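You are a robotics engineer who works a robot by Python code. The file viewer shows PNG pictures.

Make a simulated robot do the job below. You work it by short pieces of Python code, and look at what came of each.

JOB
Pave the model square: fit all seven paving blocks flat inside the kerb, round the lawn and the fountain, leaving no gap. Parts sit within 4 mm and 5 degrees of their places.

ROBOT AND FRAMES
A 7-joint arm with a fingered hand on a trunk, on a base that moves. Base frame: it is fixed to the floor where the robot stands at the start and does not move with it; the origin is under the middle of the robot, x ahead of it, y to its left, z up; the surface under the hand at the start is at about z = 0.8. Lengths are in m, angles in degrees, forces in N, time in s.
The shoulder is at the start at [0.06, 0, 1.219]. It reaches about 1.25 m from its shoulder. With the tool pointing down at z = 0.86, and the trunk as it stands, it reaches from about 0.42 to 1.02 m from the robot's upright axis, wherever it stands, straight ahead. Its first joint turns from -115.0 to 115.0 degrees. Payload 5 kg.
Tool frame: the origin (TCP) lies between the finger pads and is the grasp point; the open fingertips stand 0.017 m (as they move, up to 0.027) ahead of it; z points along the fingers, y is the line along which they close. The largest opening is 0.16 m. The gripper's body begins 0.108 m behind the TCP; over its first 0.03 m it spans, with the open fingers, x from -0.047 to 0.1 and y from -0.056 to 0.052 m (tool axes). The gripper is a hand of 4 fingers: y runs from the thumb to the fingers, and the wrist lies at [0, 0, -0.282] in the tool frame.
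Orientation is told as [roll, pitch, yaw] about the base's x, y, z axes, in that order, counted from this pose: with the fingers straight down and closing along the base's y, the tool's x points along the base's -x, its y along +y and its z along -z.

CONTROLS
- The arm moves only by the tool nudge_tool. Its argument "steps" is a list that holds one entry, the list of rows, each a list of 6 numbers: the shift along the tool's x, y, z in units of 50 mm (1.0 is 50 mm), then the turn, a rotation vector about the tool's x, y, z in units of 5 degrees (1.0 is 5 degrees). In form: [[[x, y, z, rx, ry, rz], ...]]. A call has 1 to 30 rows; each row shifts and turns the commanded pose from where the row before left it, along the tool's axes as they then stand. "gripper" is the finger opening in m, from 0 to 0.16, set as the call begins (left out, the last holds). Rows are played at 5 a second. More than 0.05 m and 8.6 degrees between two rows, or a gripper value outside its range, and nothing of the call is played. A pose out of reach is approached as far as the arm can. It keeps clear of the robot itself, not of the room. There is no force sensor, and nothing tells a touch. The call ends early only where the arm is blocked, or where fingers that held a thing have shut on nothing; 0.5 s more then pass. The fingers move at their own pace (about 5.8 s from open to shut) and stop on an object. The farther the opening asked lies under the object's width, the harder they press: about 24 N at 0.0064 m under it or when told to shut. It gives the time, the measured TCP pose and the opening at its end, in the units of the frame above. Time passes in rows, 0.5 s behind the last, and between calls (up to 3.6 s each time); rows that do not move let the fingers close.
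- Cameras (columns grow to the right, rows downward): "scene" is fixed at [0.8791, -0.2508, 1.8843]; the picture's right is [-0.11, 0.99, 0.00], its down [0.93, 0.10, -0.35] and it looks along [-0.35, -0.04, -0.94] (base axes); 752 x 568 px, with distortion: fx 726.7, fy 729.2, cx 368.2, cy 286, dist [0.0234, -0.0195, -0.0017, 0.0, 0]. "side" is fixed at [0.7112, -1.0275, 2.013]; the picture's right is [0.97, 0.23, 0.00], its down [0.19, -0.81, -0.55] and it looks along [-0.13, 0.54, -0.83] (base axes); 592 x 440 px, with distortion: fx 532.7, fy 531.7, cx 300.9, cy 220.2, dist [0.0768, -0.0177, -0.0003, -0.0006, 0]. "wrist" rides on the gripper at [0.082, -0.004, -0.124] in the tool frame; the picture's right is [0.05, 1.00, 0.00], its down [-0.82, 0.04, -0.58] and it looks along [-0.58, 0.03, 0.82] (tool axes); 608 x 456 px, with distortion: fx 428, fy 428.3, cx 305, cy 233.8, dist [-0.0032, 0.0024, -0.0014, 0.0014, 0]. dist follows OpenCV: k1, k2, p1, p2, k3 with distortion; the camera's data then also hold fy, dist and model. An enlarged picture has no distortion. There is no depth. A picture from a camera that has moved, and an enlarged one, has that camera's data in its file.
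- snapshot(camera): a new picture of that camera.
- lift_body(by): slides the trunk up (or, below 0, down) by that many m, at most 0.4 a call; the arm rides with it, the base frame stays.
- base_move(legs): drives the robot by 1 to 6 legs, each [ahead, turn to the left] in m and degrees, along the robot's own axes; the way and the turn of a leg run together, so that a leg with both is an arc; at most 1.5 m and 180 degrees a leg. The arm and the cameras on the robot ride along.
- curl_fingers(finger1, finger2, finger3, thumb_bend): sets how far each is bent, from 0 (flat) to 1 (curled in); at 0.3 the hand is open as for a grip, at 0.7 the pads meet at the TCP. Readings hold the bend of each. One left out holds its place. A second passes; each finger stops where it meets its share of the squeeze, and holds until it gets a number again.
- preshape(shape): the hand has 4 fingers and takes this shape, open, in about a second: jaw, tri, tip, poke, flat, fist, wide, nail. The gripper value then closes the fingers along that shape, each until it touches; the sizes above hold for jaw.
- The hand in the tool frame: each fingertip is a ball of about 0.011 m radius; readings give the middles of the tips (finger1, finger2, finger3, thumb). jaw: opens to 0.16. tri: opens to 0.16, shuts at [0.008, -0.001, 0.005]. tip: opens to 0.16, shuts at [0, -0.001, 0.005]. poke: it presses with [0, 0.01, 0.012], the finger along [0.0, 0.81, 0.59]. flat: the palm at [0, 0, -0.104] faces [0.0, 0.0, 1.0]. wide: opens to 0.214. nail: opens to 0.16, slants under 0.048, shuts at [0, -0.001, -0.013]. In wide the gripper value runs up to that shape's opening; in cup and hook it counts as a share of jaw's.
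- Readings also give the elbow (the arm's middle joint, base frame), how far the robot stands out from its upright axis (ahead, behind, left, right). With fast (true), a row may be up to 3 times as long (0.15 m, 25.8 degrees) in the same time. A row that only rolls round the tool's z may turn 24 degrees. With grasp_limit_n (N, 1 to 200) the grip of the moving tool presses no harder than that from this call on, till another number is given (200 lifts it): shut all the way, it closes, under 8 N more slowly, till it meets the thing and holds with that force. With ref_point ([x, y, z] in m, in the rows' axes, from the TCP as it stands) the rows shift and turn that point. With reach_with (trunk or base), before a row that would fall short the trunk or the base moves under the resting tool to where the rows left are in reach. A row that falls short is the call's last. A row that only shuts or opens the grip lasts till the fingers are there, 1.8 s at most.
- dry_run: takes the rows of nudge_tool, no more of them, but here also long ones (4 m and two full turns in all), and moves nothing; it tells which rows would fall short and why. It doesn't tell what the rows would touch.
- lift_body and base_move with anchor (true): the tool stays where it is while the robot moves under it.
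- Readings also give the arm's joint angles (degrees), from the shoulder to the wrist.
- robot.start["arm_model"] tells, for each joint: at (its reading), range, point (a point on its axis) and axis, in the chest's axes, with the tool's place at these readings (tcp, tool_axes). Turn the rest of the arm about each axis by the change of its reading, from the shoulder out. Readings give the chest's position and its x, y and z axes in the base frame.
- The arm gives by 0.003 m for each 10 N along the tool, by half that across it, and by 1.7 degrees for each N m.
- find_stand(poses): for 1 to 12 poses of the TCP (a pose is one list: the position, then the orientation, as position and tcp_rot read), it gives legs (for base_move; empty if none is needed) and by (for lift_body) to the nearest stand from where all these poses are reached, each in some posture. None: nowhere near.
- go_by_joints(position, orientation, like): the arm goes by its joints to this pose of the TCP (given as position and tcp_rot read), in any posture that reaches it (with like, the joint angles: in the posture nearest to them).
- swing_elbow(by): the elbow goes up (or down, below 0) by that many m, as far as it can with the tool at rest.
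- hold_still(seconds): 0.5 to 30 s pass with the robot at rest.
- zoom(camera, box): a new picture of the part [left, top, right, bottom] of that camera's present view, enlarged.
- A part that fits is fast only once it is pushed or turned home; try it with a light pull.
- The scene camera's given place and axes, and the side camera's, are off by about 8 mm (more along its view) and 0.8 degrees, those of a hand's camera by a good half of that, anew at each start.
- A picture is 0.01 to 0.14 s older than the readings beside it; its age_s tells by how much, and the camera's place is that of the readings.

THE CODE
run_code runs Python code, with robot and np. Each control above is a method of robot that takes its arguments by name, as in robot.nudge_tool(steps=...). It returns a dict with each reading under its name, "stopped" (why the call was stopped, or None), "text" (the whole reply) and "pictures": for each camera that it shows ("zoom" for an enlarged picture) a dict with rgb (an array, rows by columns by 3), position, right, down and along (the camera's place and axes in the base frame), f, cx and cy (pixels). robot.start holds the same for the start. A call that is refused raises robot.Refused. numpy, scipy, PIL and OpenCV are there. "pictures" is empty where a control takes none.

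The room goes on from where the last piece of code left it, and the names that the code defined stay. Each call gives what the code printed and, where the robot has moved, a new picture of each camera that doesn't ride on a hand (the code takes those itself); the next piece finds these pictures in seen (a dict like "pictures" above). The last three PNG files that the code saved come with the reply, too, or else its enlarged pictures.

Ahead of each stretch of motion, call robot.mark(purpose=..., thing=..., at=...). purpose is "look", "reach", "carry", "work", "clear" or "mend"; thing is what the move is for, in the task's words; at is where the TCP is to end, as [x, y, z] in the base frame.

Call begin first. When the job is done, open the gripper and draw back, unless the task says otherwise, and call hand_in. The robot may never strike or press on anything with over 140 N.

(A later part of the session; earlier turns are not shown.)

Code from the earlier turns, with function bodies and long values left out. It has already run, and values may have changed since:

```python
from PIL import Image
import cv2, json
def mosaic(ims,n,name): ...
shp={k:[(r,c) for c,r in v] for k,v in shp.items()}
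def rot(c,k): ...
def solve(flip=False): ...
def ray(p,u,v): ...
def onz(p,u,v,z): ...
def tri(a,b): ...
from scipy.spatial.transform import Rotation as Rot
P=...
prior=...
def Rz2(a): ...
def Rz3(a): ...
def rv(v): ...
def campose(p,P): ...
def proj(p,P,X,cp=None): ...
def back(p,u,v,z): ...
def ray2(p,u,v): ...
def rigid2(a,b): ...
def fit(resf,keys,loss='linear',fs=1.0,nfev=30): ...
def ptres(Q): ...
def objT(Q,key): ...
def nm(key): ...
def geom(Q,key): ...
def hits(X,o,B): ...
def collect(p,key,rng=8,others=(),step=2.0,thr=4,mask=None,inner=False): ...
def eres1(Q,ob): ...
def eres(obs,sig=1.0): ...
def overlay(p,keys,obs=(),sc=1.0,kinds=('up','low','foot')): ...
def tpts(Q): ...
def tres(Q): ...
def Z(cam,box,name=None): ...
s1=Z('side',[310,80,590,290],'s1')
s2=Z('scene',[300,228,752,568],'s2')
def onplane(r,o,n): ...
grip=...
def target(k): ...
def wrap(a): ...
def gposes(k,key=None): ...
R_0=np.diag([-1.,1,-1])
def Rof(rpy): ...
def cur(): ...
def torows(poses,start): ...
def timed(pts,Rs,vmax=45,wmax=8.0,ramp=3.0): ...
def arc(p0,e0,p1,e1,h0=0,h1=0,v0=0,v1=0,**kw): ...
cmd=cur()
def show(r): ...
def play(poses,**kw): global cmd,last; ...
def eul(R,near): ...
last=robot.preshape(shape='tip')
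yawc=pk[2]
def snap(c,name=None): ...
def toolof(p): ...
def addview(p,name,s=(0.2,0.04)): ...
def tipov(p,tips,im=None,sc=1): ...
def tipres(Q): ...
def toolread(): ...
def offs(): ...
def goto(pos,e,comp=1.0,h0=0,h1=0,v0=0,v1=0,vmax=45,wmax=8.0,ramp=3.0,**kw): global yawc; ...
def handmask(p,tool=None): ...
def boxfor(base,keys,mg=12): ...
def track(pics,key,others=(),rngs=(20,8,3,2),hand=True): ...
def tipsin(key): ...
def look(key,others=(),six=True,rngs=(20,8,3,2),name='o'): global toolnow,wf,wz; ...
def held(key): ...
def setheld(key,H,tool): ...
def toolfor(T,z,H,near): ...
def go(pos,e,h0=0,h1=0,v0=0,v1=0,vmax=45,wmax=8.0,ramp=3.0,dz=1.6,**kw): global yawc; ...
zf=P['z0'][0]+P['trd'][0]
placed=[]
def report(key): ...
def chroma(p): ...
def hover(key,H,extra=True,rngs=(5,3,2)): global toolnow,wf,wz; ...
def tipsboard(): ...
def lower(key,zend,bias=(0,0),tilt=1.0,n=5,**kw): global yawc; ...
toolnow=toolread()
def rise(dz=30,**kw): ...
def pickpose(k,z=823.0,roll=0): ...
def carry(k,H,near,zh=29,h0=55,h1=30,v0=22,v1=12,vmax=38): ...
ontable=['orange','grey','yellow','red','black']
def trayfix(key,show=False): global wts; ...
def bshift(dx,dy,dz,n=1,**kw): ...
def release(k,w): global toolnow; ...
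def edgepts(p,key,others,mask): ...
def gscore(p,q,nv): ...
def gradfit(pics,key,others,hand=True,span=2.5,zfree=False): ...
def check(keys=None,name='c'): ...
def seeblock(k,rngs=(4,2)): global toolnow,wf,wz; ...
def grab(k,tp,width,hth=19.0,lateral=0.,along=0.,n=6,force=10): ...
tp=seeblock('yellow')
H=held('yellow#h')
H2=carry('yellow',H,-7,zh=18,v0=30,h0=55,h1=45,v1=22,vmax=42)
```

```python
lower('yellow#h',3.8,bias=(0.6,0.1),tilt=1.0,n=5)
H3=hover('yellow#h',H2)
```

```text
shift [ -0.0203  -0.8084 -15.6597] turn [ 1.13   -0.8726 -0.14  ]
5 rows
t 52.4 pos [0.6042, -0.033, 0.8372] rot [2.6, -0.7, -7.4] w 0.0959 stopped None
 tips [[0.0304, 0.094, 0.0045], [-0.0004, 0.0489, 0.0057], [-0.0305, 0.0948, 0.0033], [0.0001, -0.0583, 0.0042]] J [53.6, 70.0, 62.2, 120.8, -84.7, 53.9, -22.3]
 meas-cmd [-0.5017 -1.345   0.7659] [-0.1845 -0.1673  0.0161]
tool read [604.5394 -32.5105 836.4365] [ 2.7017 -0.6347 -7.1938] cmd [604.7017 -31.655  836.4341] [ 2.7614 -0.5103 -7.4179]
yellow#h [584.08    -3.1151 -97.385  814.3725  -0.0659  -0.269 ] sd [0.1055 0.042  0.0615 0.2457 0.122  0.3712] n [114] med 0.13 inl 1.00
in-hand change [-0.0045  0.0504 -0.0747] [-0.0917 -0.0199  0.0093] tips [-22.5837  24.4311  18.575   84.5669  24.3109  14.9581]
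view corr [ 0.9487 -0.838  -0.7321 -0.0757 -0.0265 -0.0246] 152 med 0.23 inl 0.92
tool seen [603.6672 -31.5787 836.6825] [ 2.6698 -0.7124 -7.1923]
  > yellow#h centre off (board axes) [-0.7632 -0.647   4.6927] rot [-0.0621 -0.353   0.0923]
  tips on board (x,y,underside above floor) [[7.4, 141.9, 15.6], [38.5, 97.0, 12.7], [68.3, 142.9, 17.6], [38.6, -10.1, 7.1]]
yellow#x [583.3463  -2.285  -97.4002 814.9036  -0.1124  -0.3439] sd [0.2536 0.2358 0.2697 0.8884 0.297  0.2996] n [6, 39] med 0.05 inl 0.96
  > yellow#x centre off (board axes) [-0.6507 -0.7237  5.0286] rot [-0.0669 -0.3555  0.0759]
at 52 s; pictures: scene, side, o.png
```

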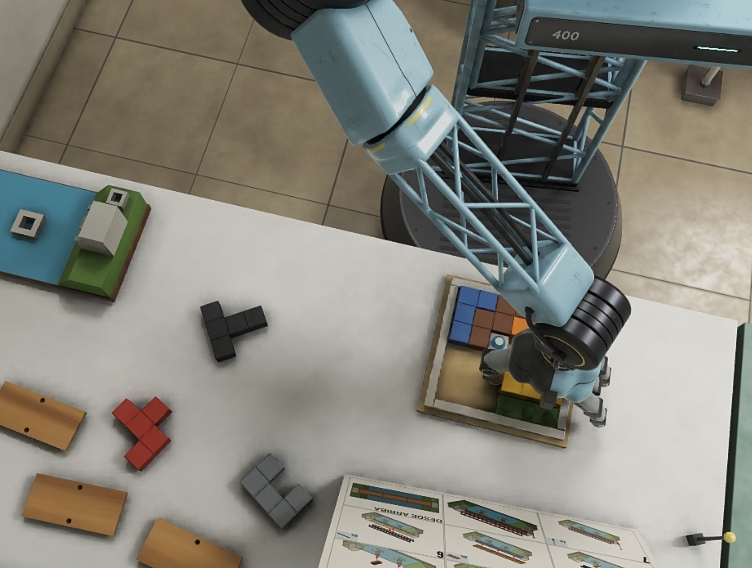

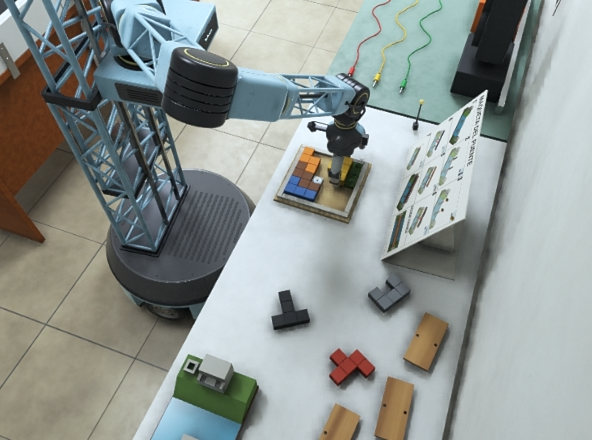

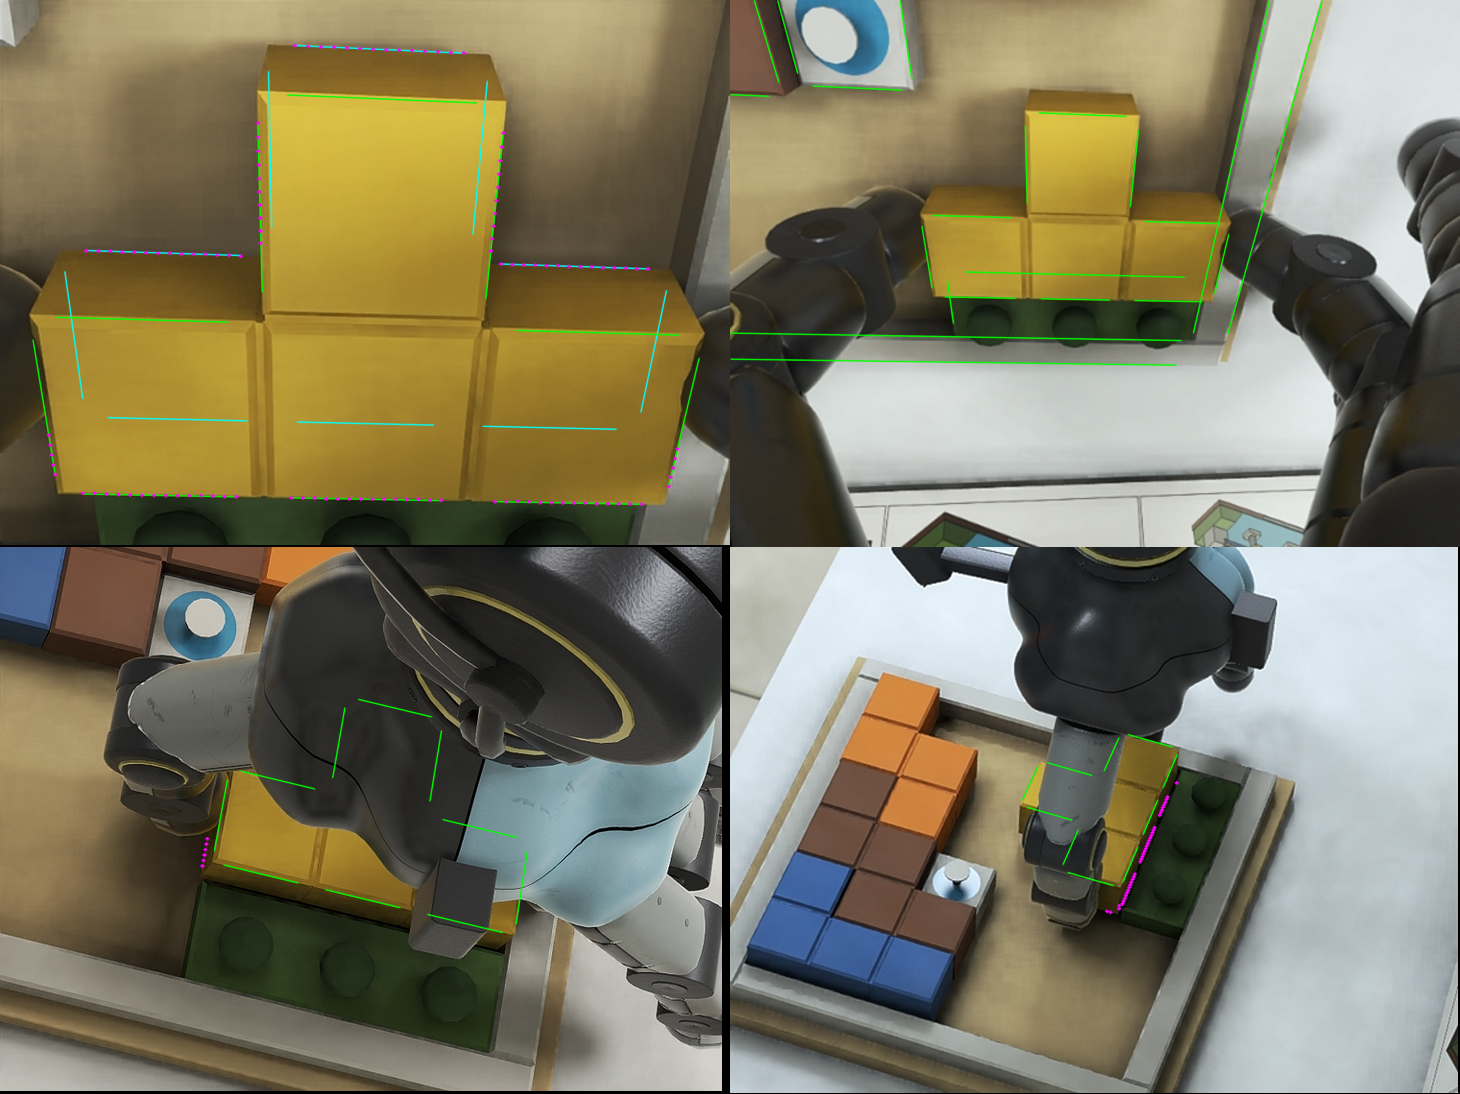

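```python
bshift(1.4,0.8,-0.6)
release('yellow',0.108)
```

```text
1 rows
t 53.0 pos [0.6045, -0.0328, 0.8369] rot [2.8, -0.5, -7.2] w 0.0958 stopped None
 tips [[0.0304, 0.094, 0.0045], [-0.0004, 0.0489, 0.0057], [-0.0305, 0.0948, 0.0033], [0.0001, -0.0583, 0.0042]] J [53.6, 70.1, 62.2, 120.6, -84.5, 53.9, -22.7]
 meas-cmd [-1.6939 -1.756   1.0659] [0.0396 0.0053 0.2182]
1 rows
t 55.2 pos [0.6046, -0.0326, 0.8349] rot [2.4, -0.6, -7.7] w 0.1106 stopped None
 tips [[0.03, 0.1251, -0.0155], [0.0001, 0.065, 0.0068], [-0.0305, 0.1237, -0.0141], [0.0003, -0.0693, 0.0047]] J [53.3, 70.1, 61.9, 120.6, -84.9, 53.9, -21.8]
 meas-cmd [-1.5939 -1.556  -0.9341] [-0.3701 -0.0414 -0.2856]
[0.01, 0.43, 0.02, 0.42]
at 55 s; pictures: scene, side, o.png
```

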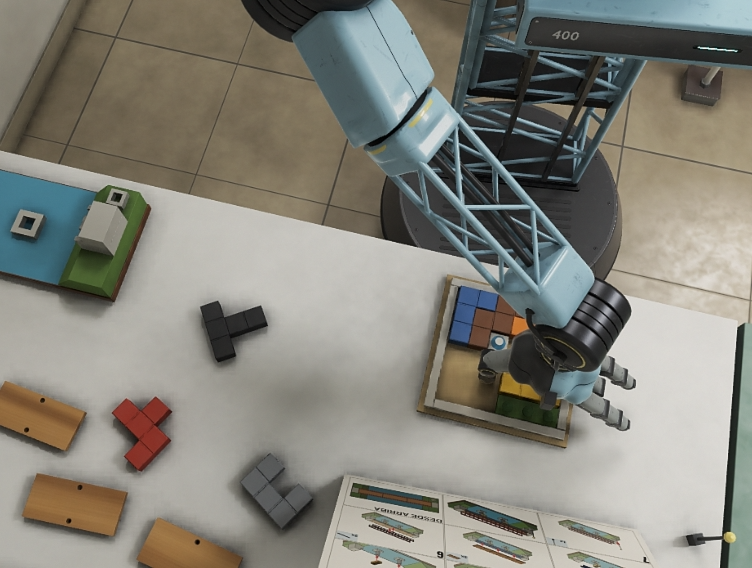

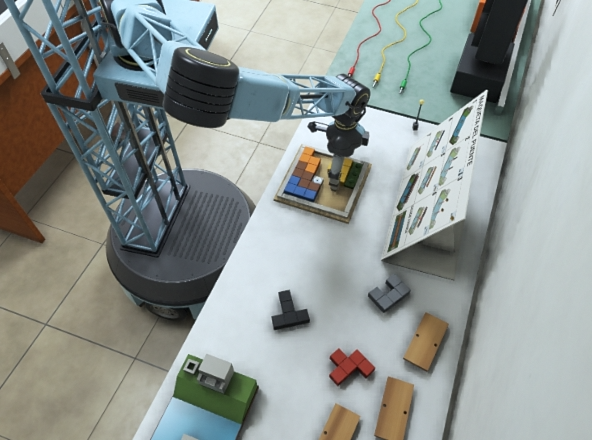

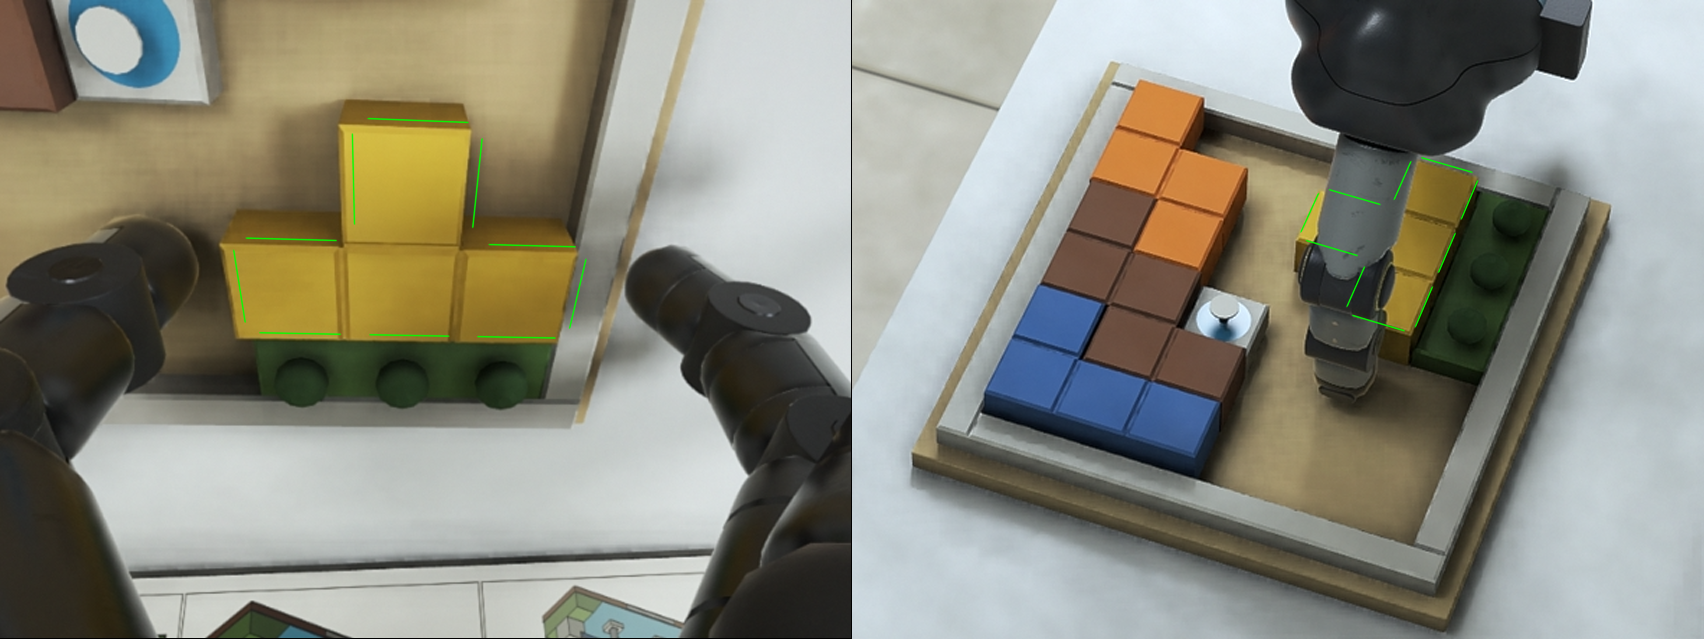

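```python
def measure_here(k):
    global toolnow
    key=k+'@t';wf=snap('wrist');toolnow=toolof(wf)
    P[key]=target(k);print(gradfit([wf],key,placed+['tray'],span=5));report(key)
    o=trayfix(key);wf['vk']='vt';wz=Z('wrist',boxfor(wf,[key],20));wz['vk']='vt'
    print(gradfit([wz],key,placed+['tray'],span=4));report(key)
    pics=[Z('scene',[410,270,600,450]),Z('side',[270,135,380,225])]
    print(gradfit(pics,key,placed+['tray'],span=3,hand=False));report(key)
measure_here('yellow')
BL=tri(ray2(s1,155,378),ray2(s2,74,411))[0]
a,b=ray2(s2,74,411),ray2(s2,32,566);TL=onplane(ray2(s1,330,292),a[0],np.cross(a[1],b[1]));print(BL,TL,'base',back(s1,309,421,802),back(s1,157,381,802))
print(gposes('grey'))
c1=Z('side',[290,90,390,165],'c1');c2=Z('side',[370,190,500,320],'c2')
def toolpts(p,L):
    im=cv2.resize(p['rgb'],None,fx=1.5,fy=1.5,interpolation=cv2.INTER_CUBIC)
    for q in L:
        u=proj(p,P,toolnow[0]+toolnow[1]@np.array(q,float))*1.5;cv2.circle(im,(int(u[0]),int(u[1])),3,(255,0,0),-1)
    return im
Image.fromarray(toolpts(c1,[(x,y,z) for x in (70,110) for y in (-19,11) for z in (-112,-155)]+[(x,y,z) for x in (-65,) for y in (-15,15) for z in (-105,-150)])).save('c1.png')
```

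```text
(np.float64(0.5605787888514454), [288])
  > yellow@t centre off (board axes) [ 1.6959 -3.125   0.    ] rot [0.     0.     0.0158]
view corr [ 0.4818 -0.0259  0.0767  0.0159  0.0457  0.0177] 61 med 0.20 inl 0.97
(np.float64(0.4438920035870501), [288])
  > yellow@t centre off (board axes) [ 1.7185 -2.152   0.    ] rot [0.     0.     0.0702]
(np.float64(0.429764767661196), [278, 279])
  > yellow@t centre off (board axes) [ 4.4015 -2.0073  0.    ] rot [0.     0.     0.9767]
[ 759.6566 -294.8378  810.8219] [ 909.7165 -303.6766 1064.1054] base [ 950.9239 -305.4418  802.    ] [ 762.5316 -293.0678  802.    ]
(array([ 805.1973, -397.4622, -129.05  ]), array([ 594.3662, -154.4035, -187.4762]))
at 55 s; pictures: c2.png, c1.png
```

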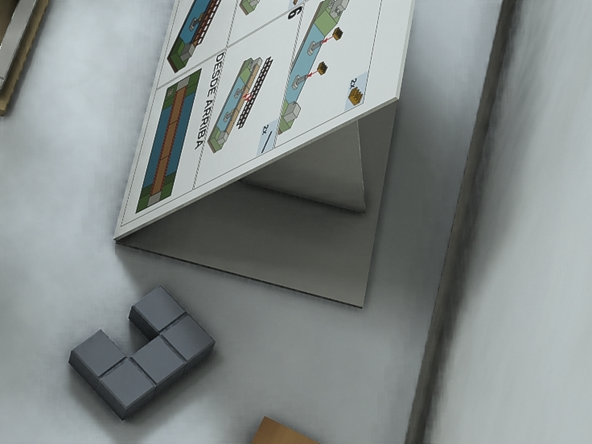

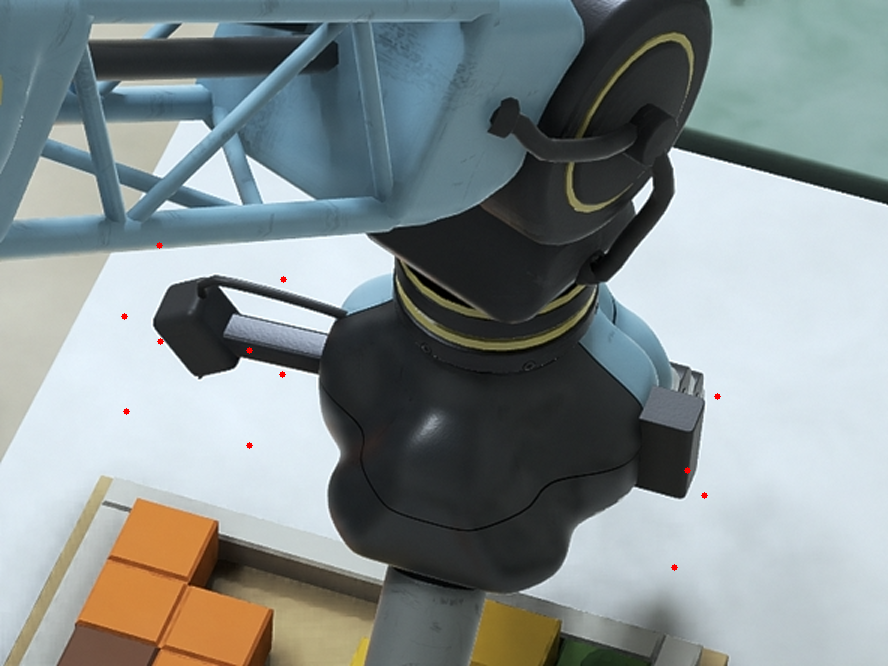

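```python
def traycheck():
    pics=[chroma(Z('scene',[410,270,600,450])),chroma(Z('side',[270,135,380,225]))];P['tray#c']=P['tray'].copy()
    for rng in (5,2.5):
        o=[collect(p,'tray#c',rng,others=placed,thr=3) for p in pics];fit(eres(o),['tray#c'],loss='c',fs=0.5)
    print('tray moved',P['tray#c']-P['tray'],len(eres(o)(P)))
traycheck()
wf=snap('wrist');toolnow=toolof(wf);print(toolnow[0],eul(toolnow[1],yawc))
P['yellow@t']=target('yellow');gradfit([wf],'yellow@t',placed+['tray'],span=5)
P['yellow#h']=np.r_[P['yellow@t'],zf,0,0]
wz=Z('wrist',boxfor(wf,['yellow#h'],30));ob=track([wz],'yellow#h',placed,(4,2));report('yellow#h')
o=trayfix('yellow#h',True)
Image.fromarray(overlay(wz,['yellow#h'],ob,1.5)).save('o.png')
```

```text
tray moved [-0.0178  0.2551 -0.1217] 457
[606.0917 -32.9601 836.0444] [ 2.5649 -0.5874 -7.5791]
yellow#h [584.8682  -4.5192 262.6304 811.4181   0.2028   0.6222] sd [0.0976 0.0404 0.0678 0.2376 0.1294 0.3941] n [126] med 0.21 inl 1.00
  > yellow#h centre off (board axes) [ 1.1638 -2.7286  1.0519] rot [0.1208 0.6432 0.1065]
view corr [ 0.6188 -0.7588 -0.7391  0.0916  0.0213 -0.0463] 78 med 0.25 inl 0.95
at 55 s; pictures: m1.png, o.png
```

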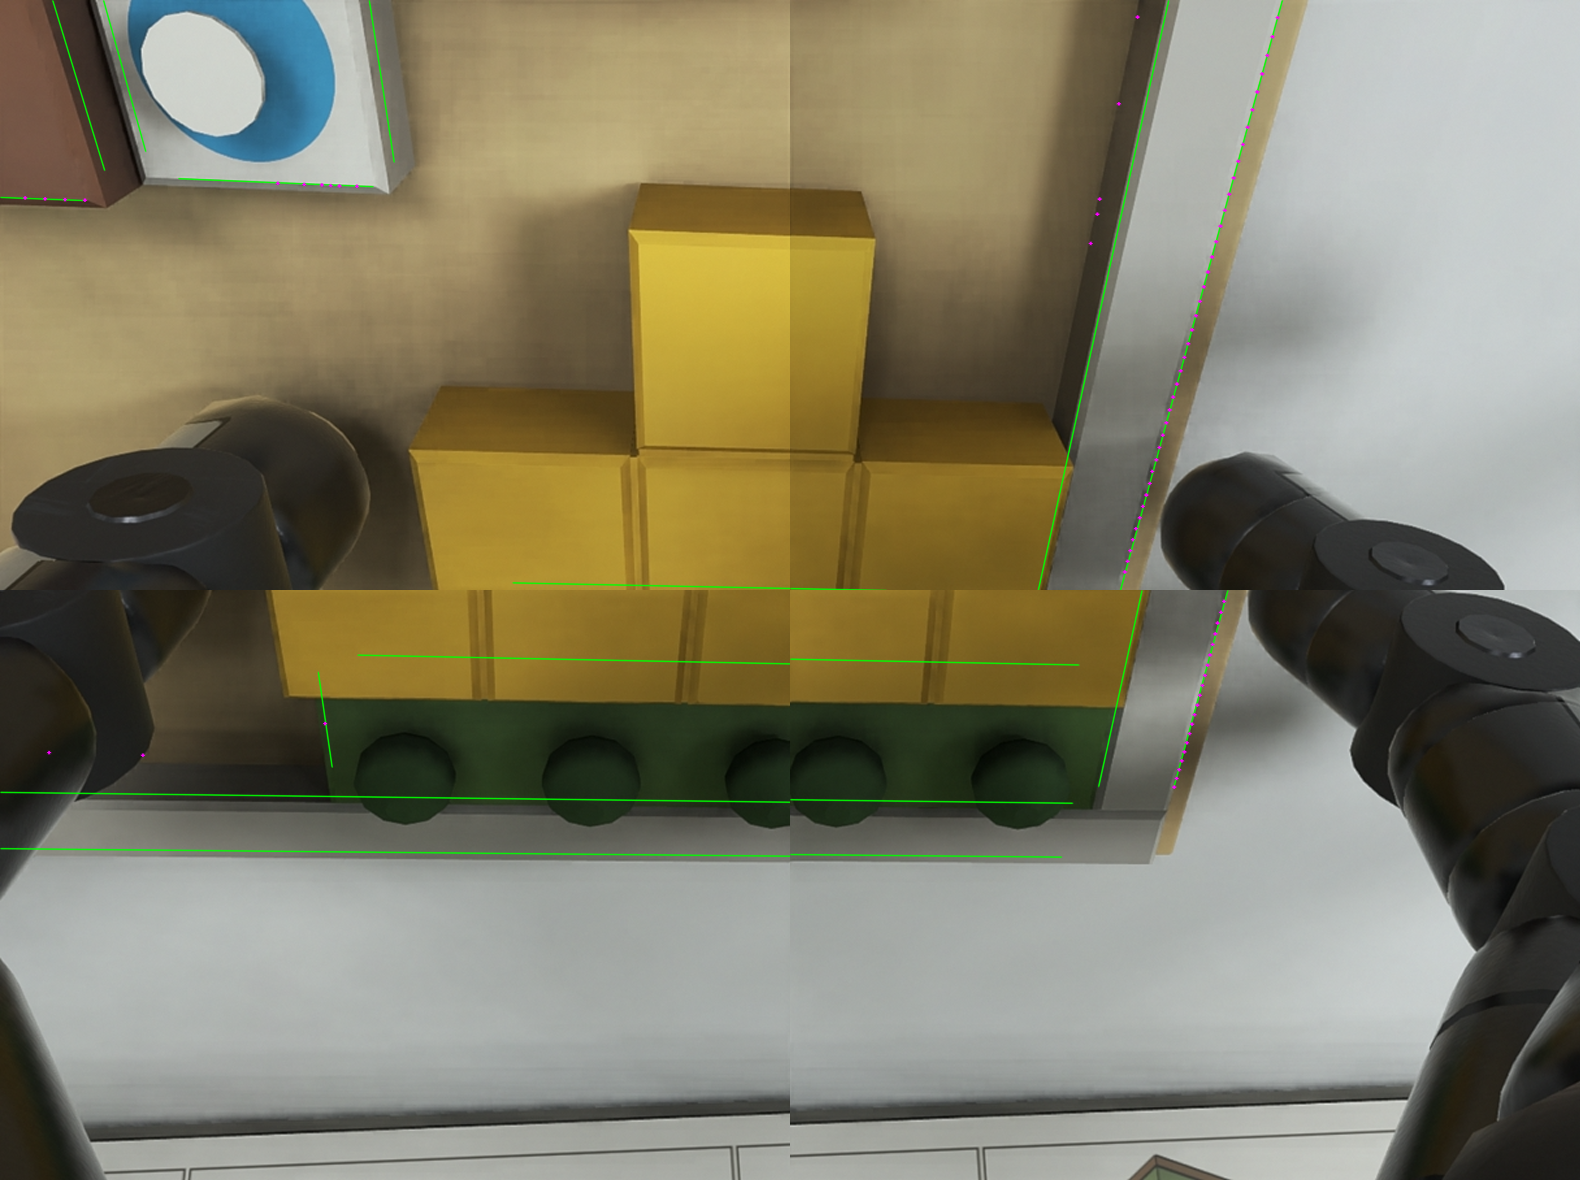

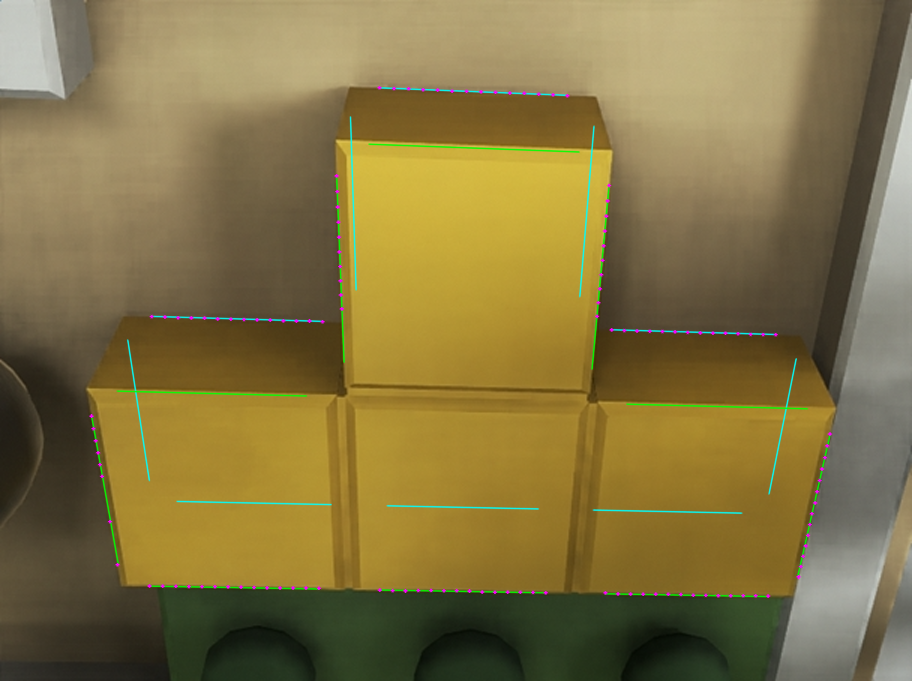

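```python
tp=tipsin('yellow#h');print(tp);gap=tp[1,0]-74.5-12.6;print('thumb gap',gap)
robot.mark(purpose='work',thing='yellow paving block',at=list((cmd[0]+Rz3(P['tray'][2])@[0,gap+2.6,0])/1000))
bshift(0,gap+2.6,0,n=3)
wf=snap('wrist');toolnow=toolof(wf)
P['yellow@t']=target('yellow');gradfit([wf],'yellow@t',placed+['tray'],span=5);report('yellow@t');print(tipsin('yellow@t'))
wz=Z('wrist',boxfor(wf,['yellow@t'],40));Image.fromarray(overlay(wz,['yellow@t','tray'],(),1.5)).save('o.png')
```

```text
[[-39.7995  24.6407  20.9346]
 [ 94.4665  24.0323  17.298 ]]
thumb gap 7.366456510927003
3 rows
t 56.1 pos [0.6084, -0.0217, 0.8343] rot [2.3, -0.5, -7.6] w 0.1099 stopped None
 tips [[0.03, 0.1251, -0.0155], [0.0001, 0.065, 0.0068], [-0.0305, 0.1237, -0.0141], [-0.0008, -0.0683, 0.0044]] J [52.3, 70.7, 62.3, 120.2, -85.2, 54.6, -20.8]
 meas-cmd [ 0.9093 -0.5377 -1.5341] [-0.4561  0.0705 -0.1862]
  > yellow@t centre off (board axes) [1.847 2.368 0.   ] rot [0.    0.    0.607]
[[-46.3397  26.1965  20.7903]
 [ 86.9428  25.4521  17.5203]]
at 56 s; pictures: scene, side, o.png
```

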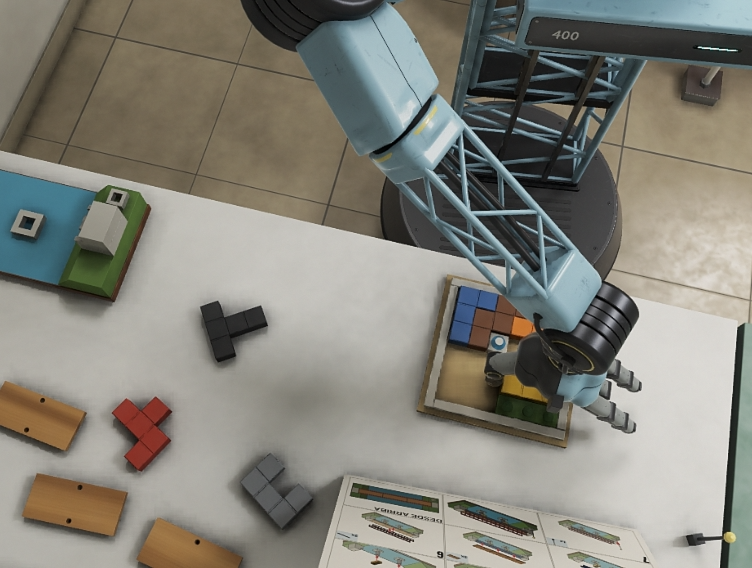

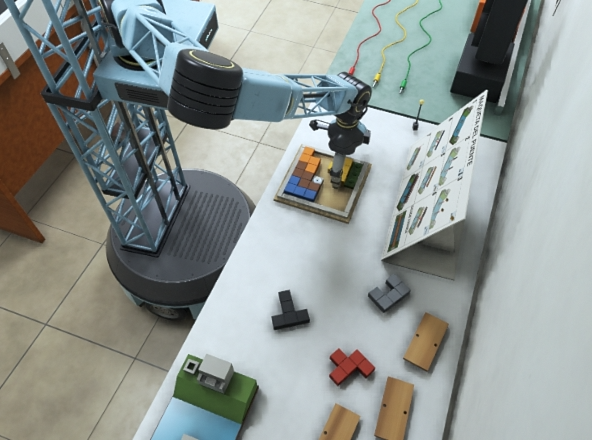

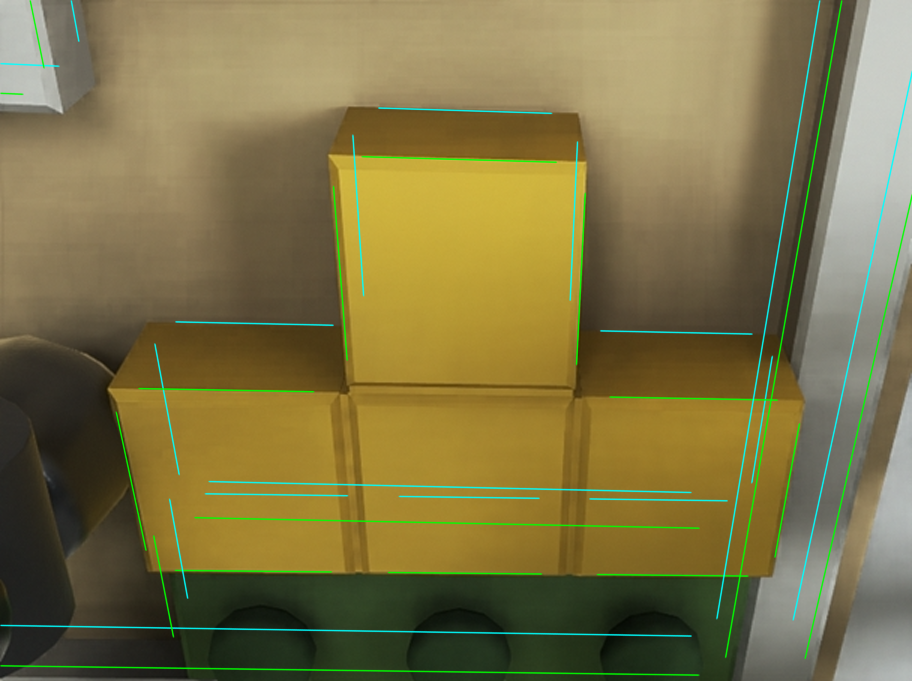

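```python
traycheck()
d1=Z('scene',[130,430,330,568],'d1');d2=Z('side',[355,265,475,380],'d2')
```

```text
tray moved [-0.0091  0.2539 -0.1278] 467
at 56 s; pictures: d1.png, d2.png
```

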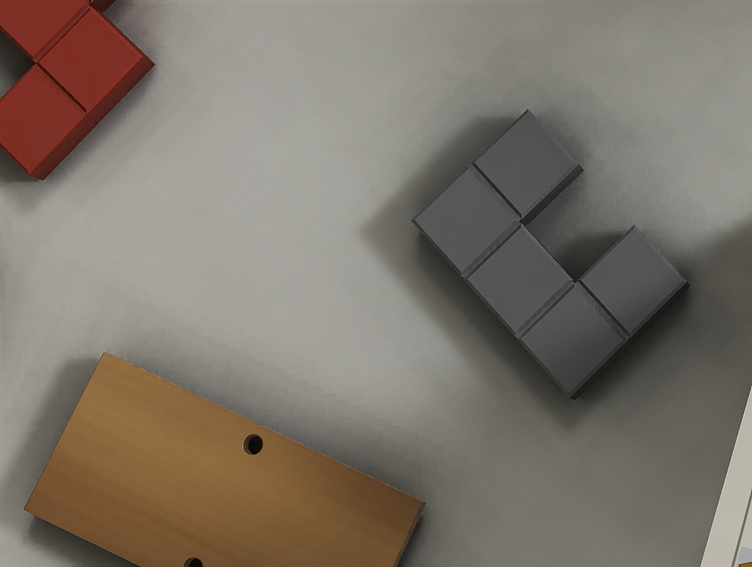

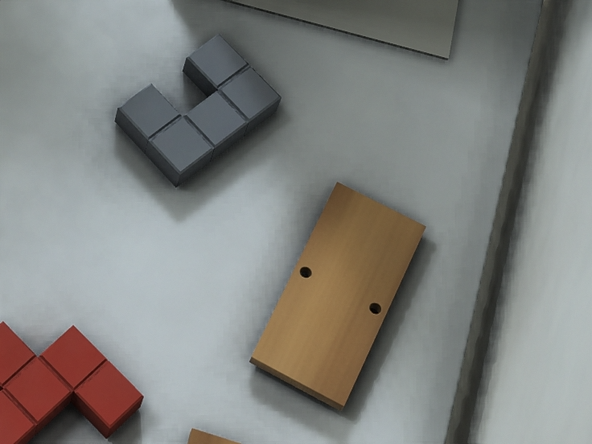

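```python
pA=tri(ray2(d1,421,502),ray2(d2,338,182))[0];pB=tri(ray2(d1,104,352),ray2(d2,250,357))[0];print('plank',pA,pB)
def handspheres(w=0.05,idle=0.03):
    S=[];f=np.array([0,w*500+10,6.5]);th=np.array([0,-w*500-13,4.]);idl=np.array([0,124,-14.]) if idle<.1 else np.array([0,95,4.5])
    for tip,sg,bul in [(f,1,40),(th,-1,40),(idl+[30,0,0],1,15),(idl-[30,0,0],1,15)]:
        b=np.array([tip[0],sg*40,-110.])
        for s in np.linspace(0,1,8): S.append(np.r_[tip*(1-s)+b*s+[0,sg*bul*np.sin(np.pi*s),0],12 if s==0 else 15])
    for z in range(-135,-330,-30): S.append([0,0,z,58])
    for x in (60,90): S.append([x,-4,-135,18])
    S.append([-55,0,-125,20]);return np.array(S)
su=(TL-BL);sL=np.linalg.norm(su);su=su/sL;sv=np.array([0.06,1,0]);sv-=su*(sv@su);sv/=np.linalg.norm(sv)
def standclear(poses,S):
    out=[]
    for q,R in poses:
        X=S[:,:3]@R.T+q-BL;N=np.clip(X@su,0,sL)[:,None]*su+np.clip(X@sv,0,425)[:,None]*sv
        out.append((np.linalg.norm(X-N,axis=1)-S[:,3]).min())
    return np.round(out)
def arc2(p0,R0_,p1,R1_,y0,y1,c0,c1,v0=0,v1=0,**kw):
    p0=np.array(p0,float);p1=np.array(p1,float);up=np.array([0,0,1.]);e0=eul(R0_,y0);e1=eul(R1_,y1)
    a=p0+up*v0;d=p1+up*v1;b=a+c0;c=d+c1;t=np.linspace(0,1,300)[:,None]
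    X=(1-t)**3*a+3*(1-t)**2*t*b+3*(1-t)*t*t*c+t**3*d;E=e0+(e1-e0)*(3*t*t-2*t**3)
    return timed(np.r_[[p0],X,[p1]],Rot.from_euler('xyz',np.r_[[e0],E,[e1]],degrees=True)*Rot.from_matrix(R_0),**kw)
pk,pl=gposes('grey')
for pitch in (0,7):
    Rg=Rof([3.0,pitch,pk[2]]);gpos=np.r_[pk[:2],819.]-Rg@[0,-1.2,5.2]
    print(pitch,gpos,standclear([(gpos,Rg),(gpos+[0,0,40],Rg)],handspheres()))
    nrm=np.cross(pA-pB,[0,0,1]);nrm/=np.linalg.norm(nrm)
    for q in ([-30,95,5.5],[-30,105,0.5],[-30,112,-4],[-30,124,-14],[30,95,5.5]):
        X=gpos+Rg@q;print('   idle',X,'past plank edge',(X-pA)@nrm,'underside',X[2]-10.5)
poses=arc2(cmd[0],cmd[1],gpos+[0,0,28],Rg,yawc,pk[2],np.array([-20,-30,70]),np.array([-130,-40,45]),v0=22,v1=8)
print(len(poses),standclear(poses,handspheres(0.08)));print(np.array([np.r_[q,eul(R,-70)] for q,R in poses]).round(0))
print(robot.dry_run(steps=[torows(poses,cmd)])['text'])
```

```text
plank [ 886.4606 -420.6679  816.6209] [ 847.571  -546.8789  815.2356]
0 [ 805.9166 -398.0457  824.2557] [4. 7.]
   idle [ 860.9156 -481.2928  823.7351] past plank edge -6.5601590775706855 underside 813.2351301301449
   idle [ 868.4677 -487.4193  829.2516] past plank edge 2.461152492939825 underside 818.7516373663472
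   idle [ 873.7136 -491.6749  834.1118] past plank edge 8.727519678959052 underside 823.6118219664434
   idle [ 882.6135 -498.8948  844.7261] past plank edge 19.35888991021891 underside 834.2261487889044
   idle [ 898.7156 -434.697   823.7351] past plank edge 15.842718896709828 underside 813.2351301301449
7 [ 805.513  -398.5431  824.2165] [18. 27.]
   idle [ 860.693  -481.5673  820.0438] past plank edge -6.692131350999838 underside 809.5437548860417
   idle [ 867.8215 -488.2159  825.5191] past plank edge 2.0781585426266687 underside 815.0191429138358
   idle [ 872.6942 -492.9314  830.3431] past plank edge 8.123369182294256 underside 819.8431004349277
   idle [ 880.7792 -501.1559  840.8783] past plank edge 18.271747911162027 underside 830.3783096748247
   idle [ 898.2111 -435.3188  827.3559] past plank edge 15.543758968062486 underside 816.8559154903505
20 [128. 138. 136. 122. 107.  91.  76.  61.  47.  34.  22.  11.   4.  13.  49.  80.  71.  43.  25.  23.]
[[ 607.  -21.  843.    3.   -1.   -7.]
 [ 606.  -25.  864.    3.   -0.   -8.]
 [ 605.  -51.  881.    3.   -0.  -14.]
 [ 609.  -80.  890.    3.    0.  -21.]
 [ 614. -108.  896.    3.    1.  -29.]
 [ 619. -134.  899.    3.    1.  -37.]
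 [ 626. -160.  901.    3.    2.  -45.]
 [ 633. -186.  902.    3.    2.  -53.]
 [ 641. -211.  902.    3.    3.  -60.]
 [ 650. -236.  902.    3.    3.  -68.]
 [ 660. -260.  901.    3.    4.  -76.]
 [ 670. -284.  900.    3.    4.  -84.]
 [ 682. -308.  897.    3.    5.  -92.]
 [ 695. -331.  894.    3.    5.  -99.]
 [ 711. -353.  890.    3.    6. -107.]
 [ 729. -374.  885.    3.    6. -115.]
 [ 754. -393.  877.    3.    7. -123.]
 [ 785. -401.  867.    3.    7. -128.]
 [ 806. -399.  860.    3.    7. -129.]
 [ 806. -399.  852.    3.    7. -129.]]
every row is in reach
fingertips at the last pose, as now bent (base frame): [[0.919, -0.456, 0.879], [0.856, -0.44, 0.851], [0.88, -0.502, 0.871], [0.753, -0.356, 0.846]]
at 56 s; pictures: scene, side
```

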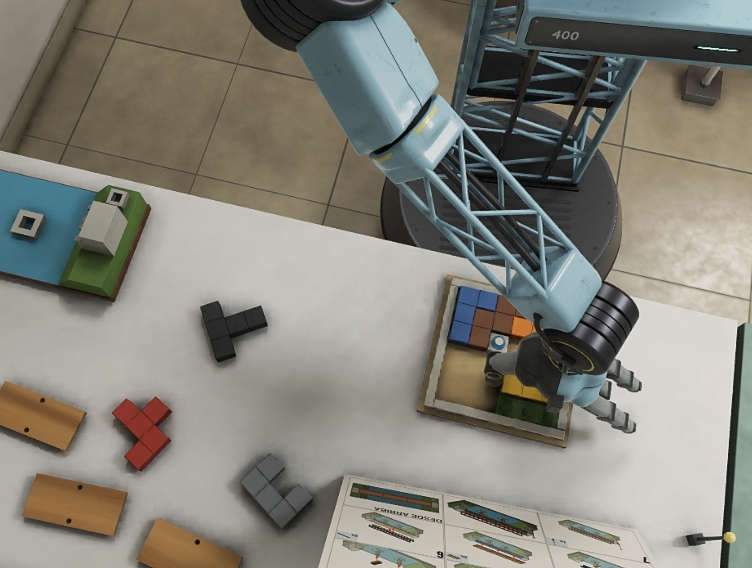

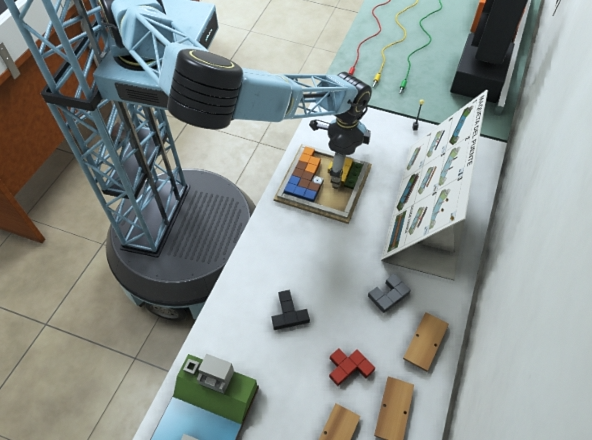

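```python
grip['grey']=((4,0),1,0);pk,pl=gposes('grey')
Rg=Rof([7.0,0,pk[2]]);gpos=np.r_[pk[:2],819.]-Rg@[0,-1.5,5.2];print(pk,gpos)
p0=cmd[0]+Rz3(P['tray'][2])@[0,-4,1]
poses=[(p0,cmd[1])]+arc2(p0,cmd[1],gpos,Rg,yawc,pk[2],np.array([0,0,55]),np.array([-25,-10,55]),v0=22,v1=32,vmax=38)
print(len(poses),standclear(poses,handspheres(0.10)),standclear(poses,handspheres(0.046,0.27)))
d=robot.dry_run(steps=[torows(poses,cmd)])['text'];print(d)
if d.startswith('every') and standclear(poses,handspheres(0.10)).min()>=15:
    placed.append('yellow@t')
    robot.mark(purpose='reach',thing='grey paving block',at=list(gpos/1000))
    play(poses,gripper=0.046);yawc=pk[2];print(last['bend'])
    tp=seeblock('grey');print(P['grey']);check()
```

```text
[ 805.1973 -397.4622   50.95  ] [ 804.5332 -396.9235  824.344 ]
18 [126. 128. 136. 142. 142. 125. 107.  89.  69.  50.  38.  47.  43.  36.  41.  43.  38.  35.] [123. 124. 129. 132. 130. 126. 114.  97.  78.  59.  43.  38.  43.  36.  40.  24.  17.  15.]
every row is in reach
fingertips at the last pose, as now bent (base frame): [[0.69, -0.343, 0.855], [0.754, -0.356, 0.827], [0.729, -0.297, 0.854], [0.856, -0.44, 0.814]]
18 rows
t 60.6 pos [0.804, -0.3976, 0.8261] rot [6.9, 0.1, 50.7] w 0.0456 stopped None
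 tips [[0.03, 0.1251, -0.0155], [-0.0002, 0.0335, 0.0073], [-0.0305, 0.1237, -0.0141], [0.0002, -0.0358, 0.0046]] J [54.4, 87.7, 69.1, 57.6, -72.0, 79.1, -140.9]
 meas-cmd [-0.5332 -0.6765  1.756 ] [-0.1407 -0.0144 -0.2499]
[0.02, 0.58, 0.02, 0.58]
tool [ 803.2027 -395.8764  826.017 ] [ 7.0967  0.1484 50.7123]
(np.float64(0.5090414308093945), [359])
grey#h [ 786.788  -420.2503   50.9775  800.1827   -0.0088    0.1856] sd [0.0469 0.0742 0.0562 0.1582 0.1469 0.122 ] n [129] med 0.13 inl 1.00
tips in block [[ 29.5721  36.7929  22.7033]
 [ 28.8495 -32.3212  16.9878]] com [30. 12.]
[ 786.279  -420.7826   50.95  ]
score 0.57 [333, 331]  > brown@t centre off (board axes) [ 0.6604 -0.0501  0.    ] rot [0.     0.     0.0092]
score 0.49 [270, 269]  > blue@t centre off (board axes) [0.0975 0.8214 0.    ] rot [ 0.      0.     -0.0337]
score 0.69 [288, 281]  > orange@t centre off (board axes) [-0.3569 -1.1626  0.    ] rot [0.     0.     0.1269]
score 0.67 [278, 279]  > yellow@t centre off (board axes) [-0.0228  0.5276  0.    ] rot [0.     0.     0.7327]
at 61 s; pictures: scene, side, o.png, c.png
```

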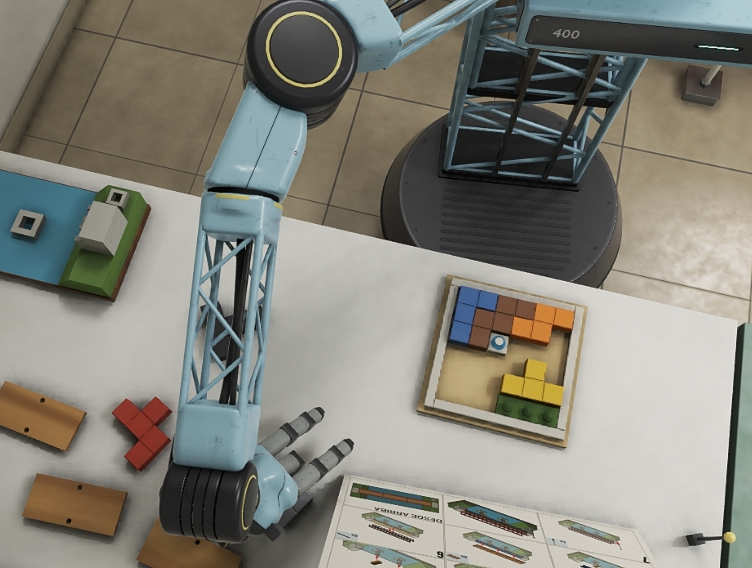

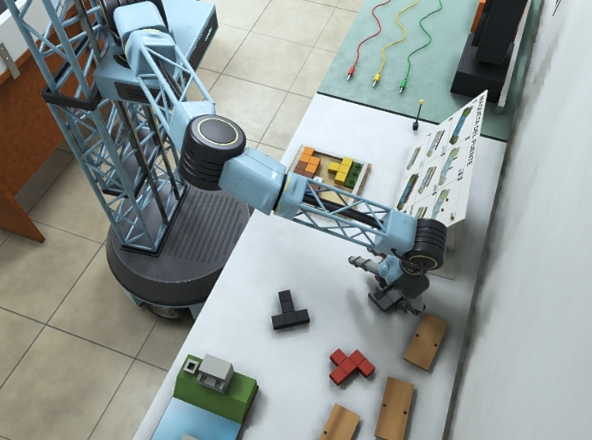

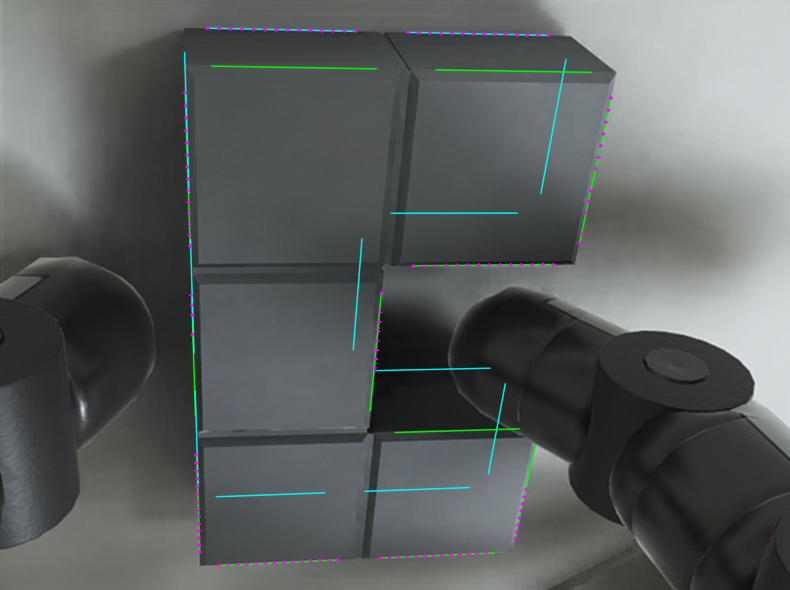

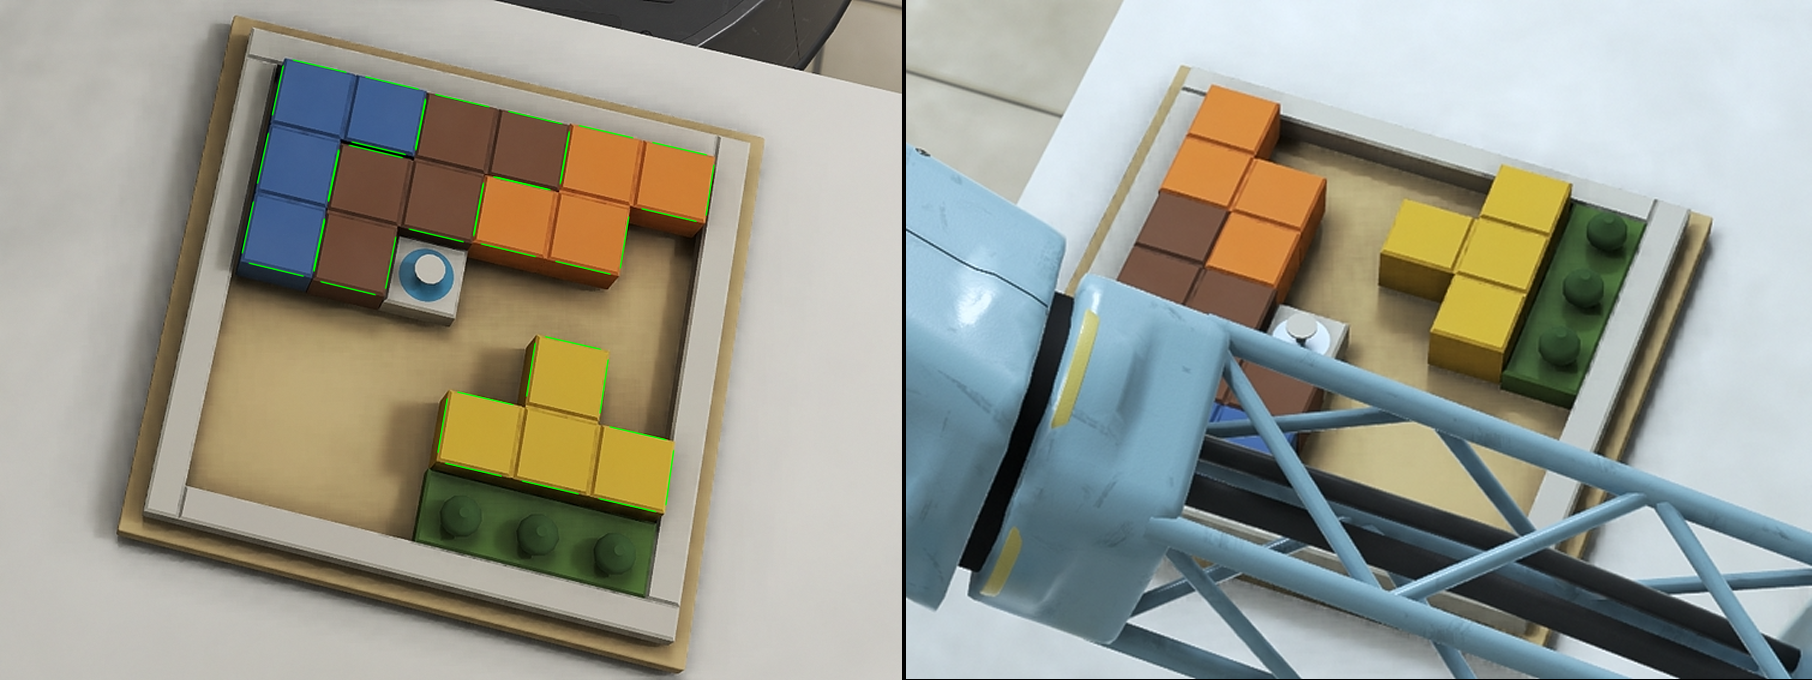

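```python
H=grab('grey',tp,0.019,hth=20.4,along=-1.9,n=6)
```

```text
settle [ 1.4645 -1.1881 -2.3033]
6 rows
t 63.0 pos [0.8051, -0.4, 0.8238] rot [6.9, 0.1, 50.7] w 0.0254 stopped None
 tips [[0.0302, 0.101, 0.002], [-0.0002, 0.0223, 0.0064], [-0.0296, 0.098, 0.0029], [-0.0005, -0.026, 0.0039]] J [54.0, 88.0, 68.9, 56.6, -72.0, 79.1, -141.4]
 meas-cmd [-0.8977 -1.8885  1.7593] [-0.1407 -0.0144 -0.2499]
[0.22, 0.65, 0.23, 0.63]
tool [ 806.1184 -398.4852  824.1152] [ 6.9869  0.124  50.713 ]
(np.float64(0.47511277150885245), [304])
grey#h [ 787.4215 -422.3777   50.9268  800.7117    0.136     0.0678] sd [0.0418 0.061  0.074  0.1399 0.1261 0.1538] n [105] med 0.11 inl 0.98
tips in block [[ 30.6329  23.5042  19.673 ]
 [ 30.7418 -24.75    16.3948]] com [30. 12.]
at 63 s; pictures: scene, side, o.png
```

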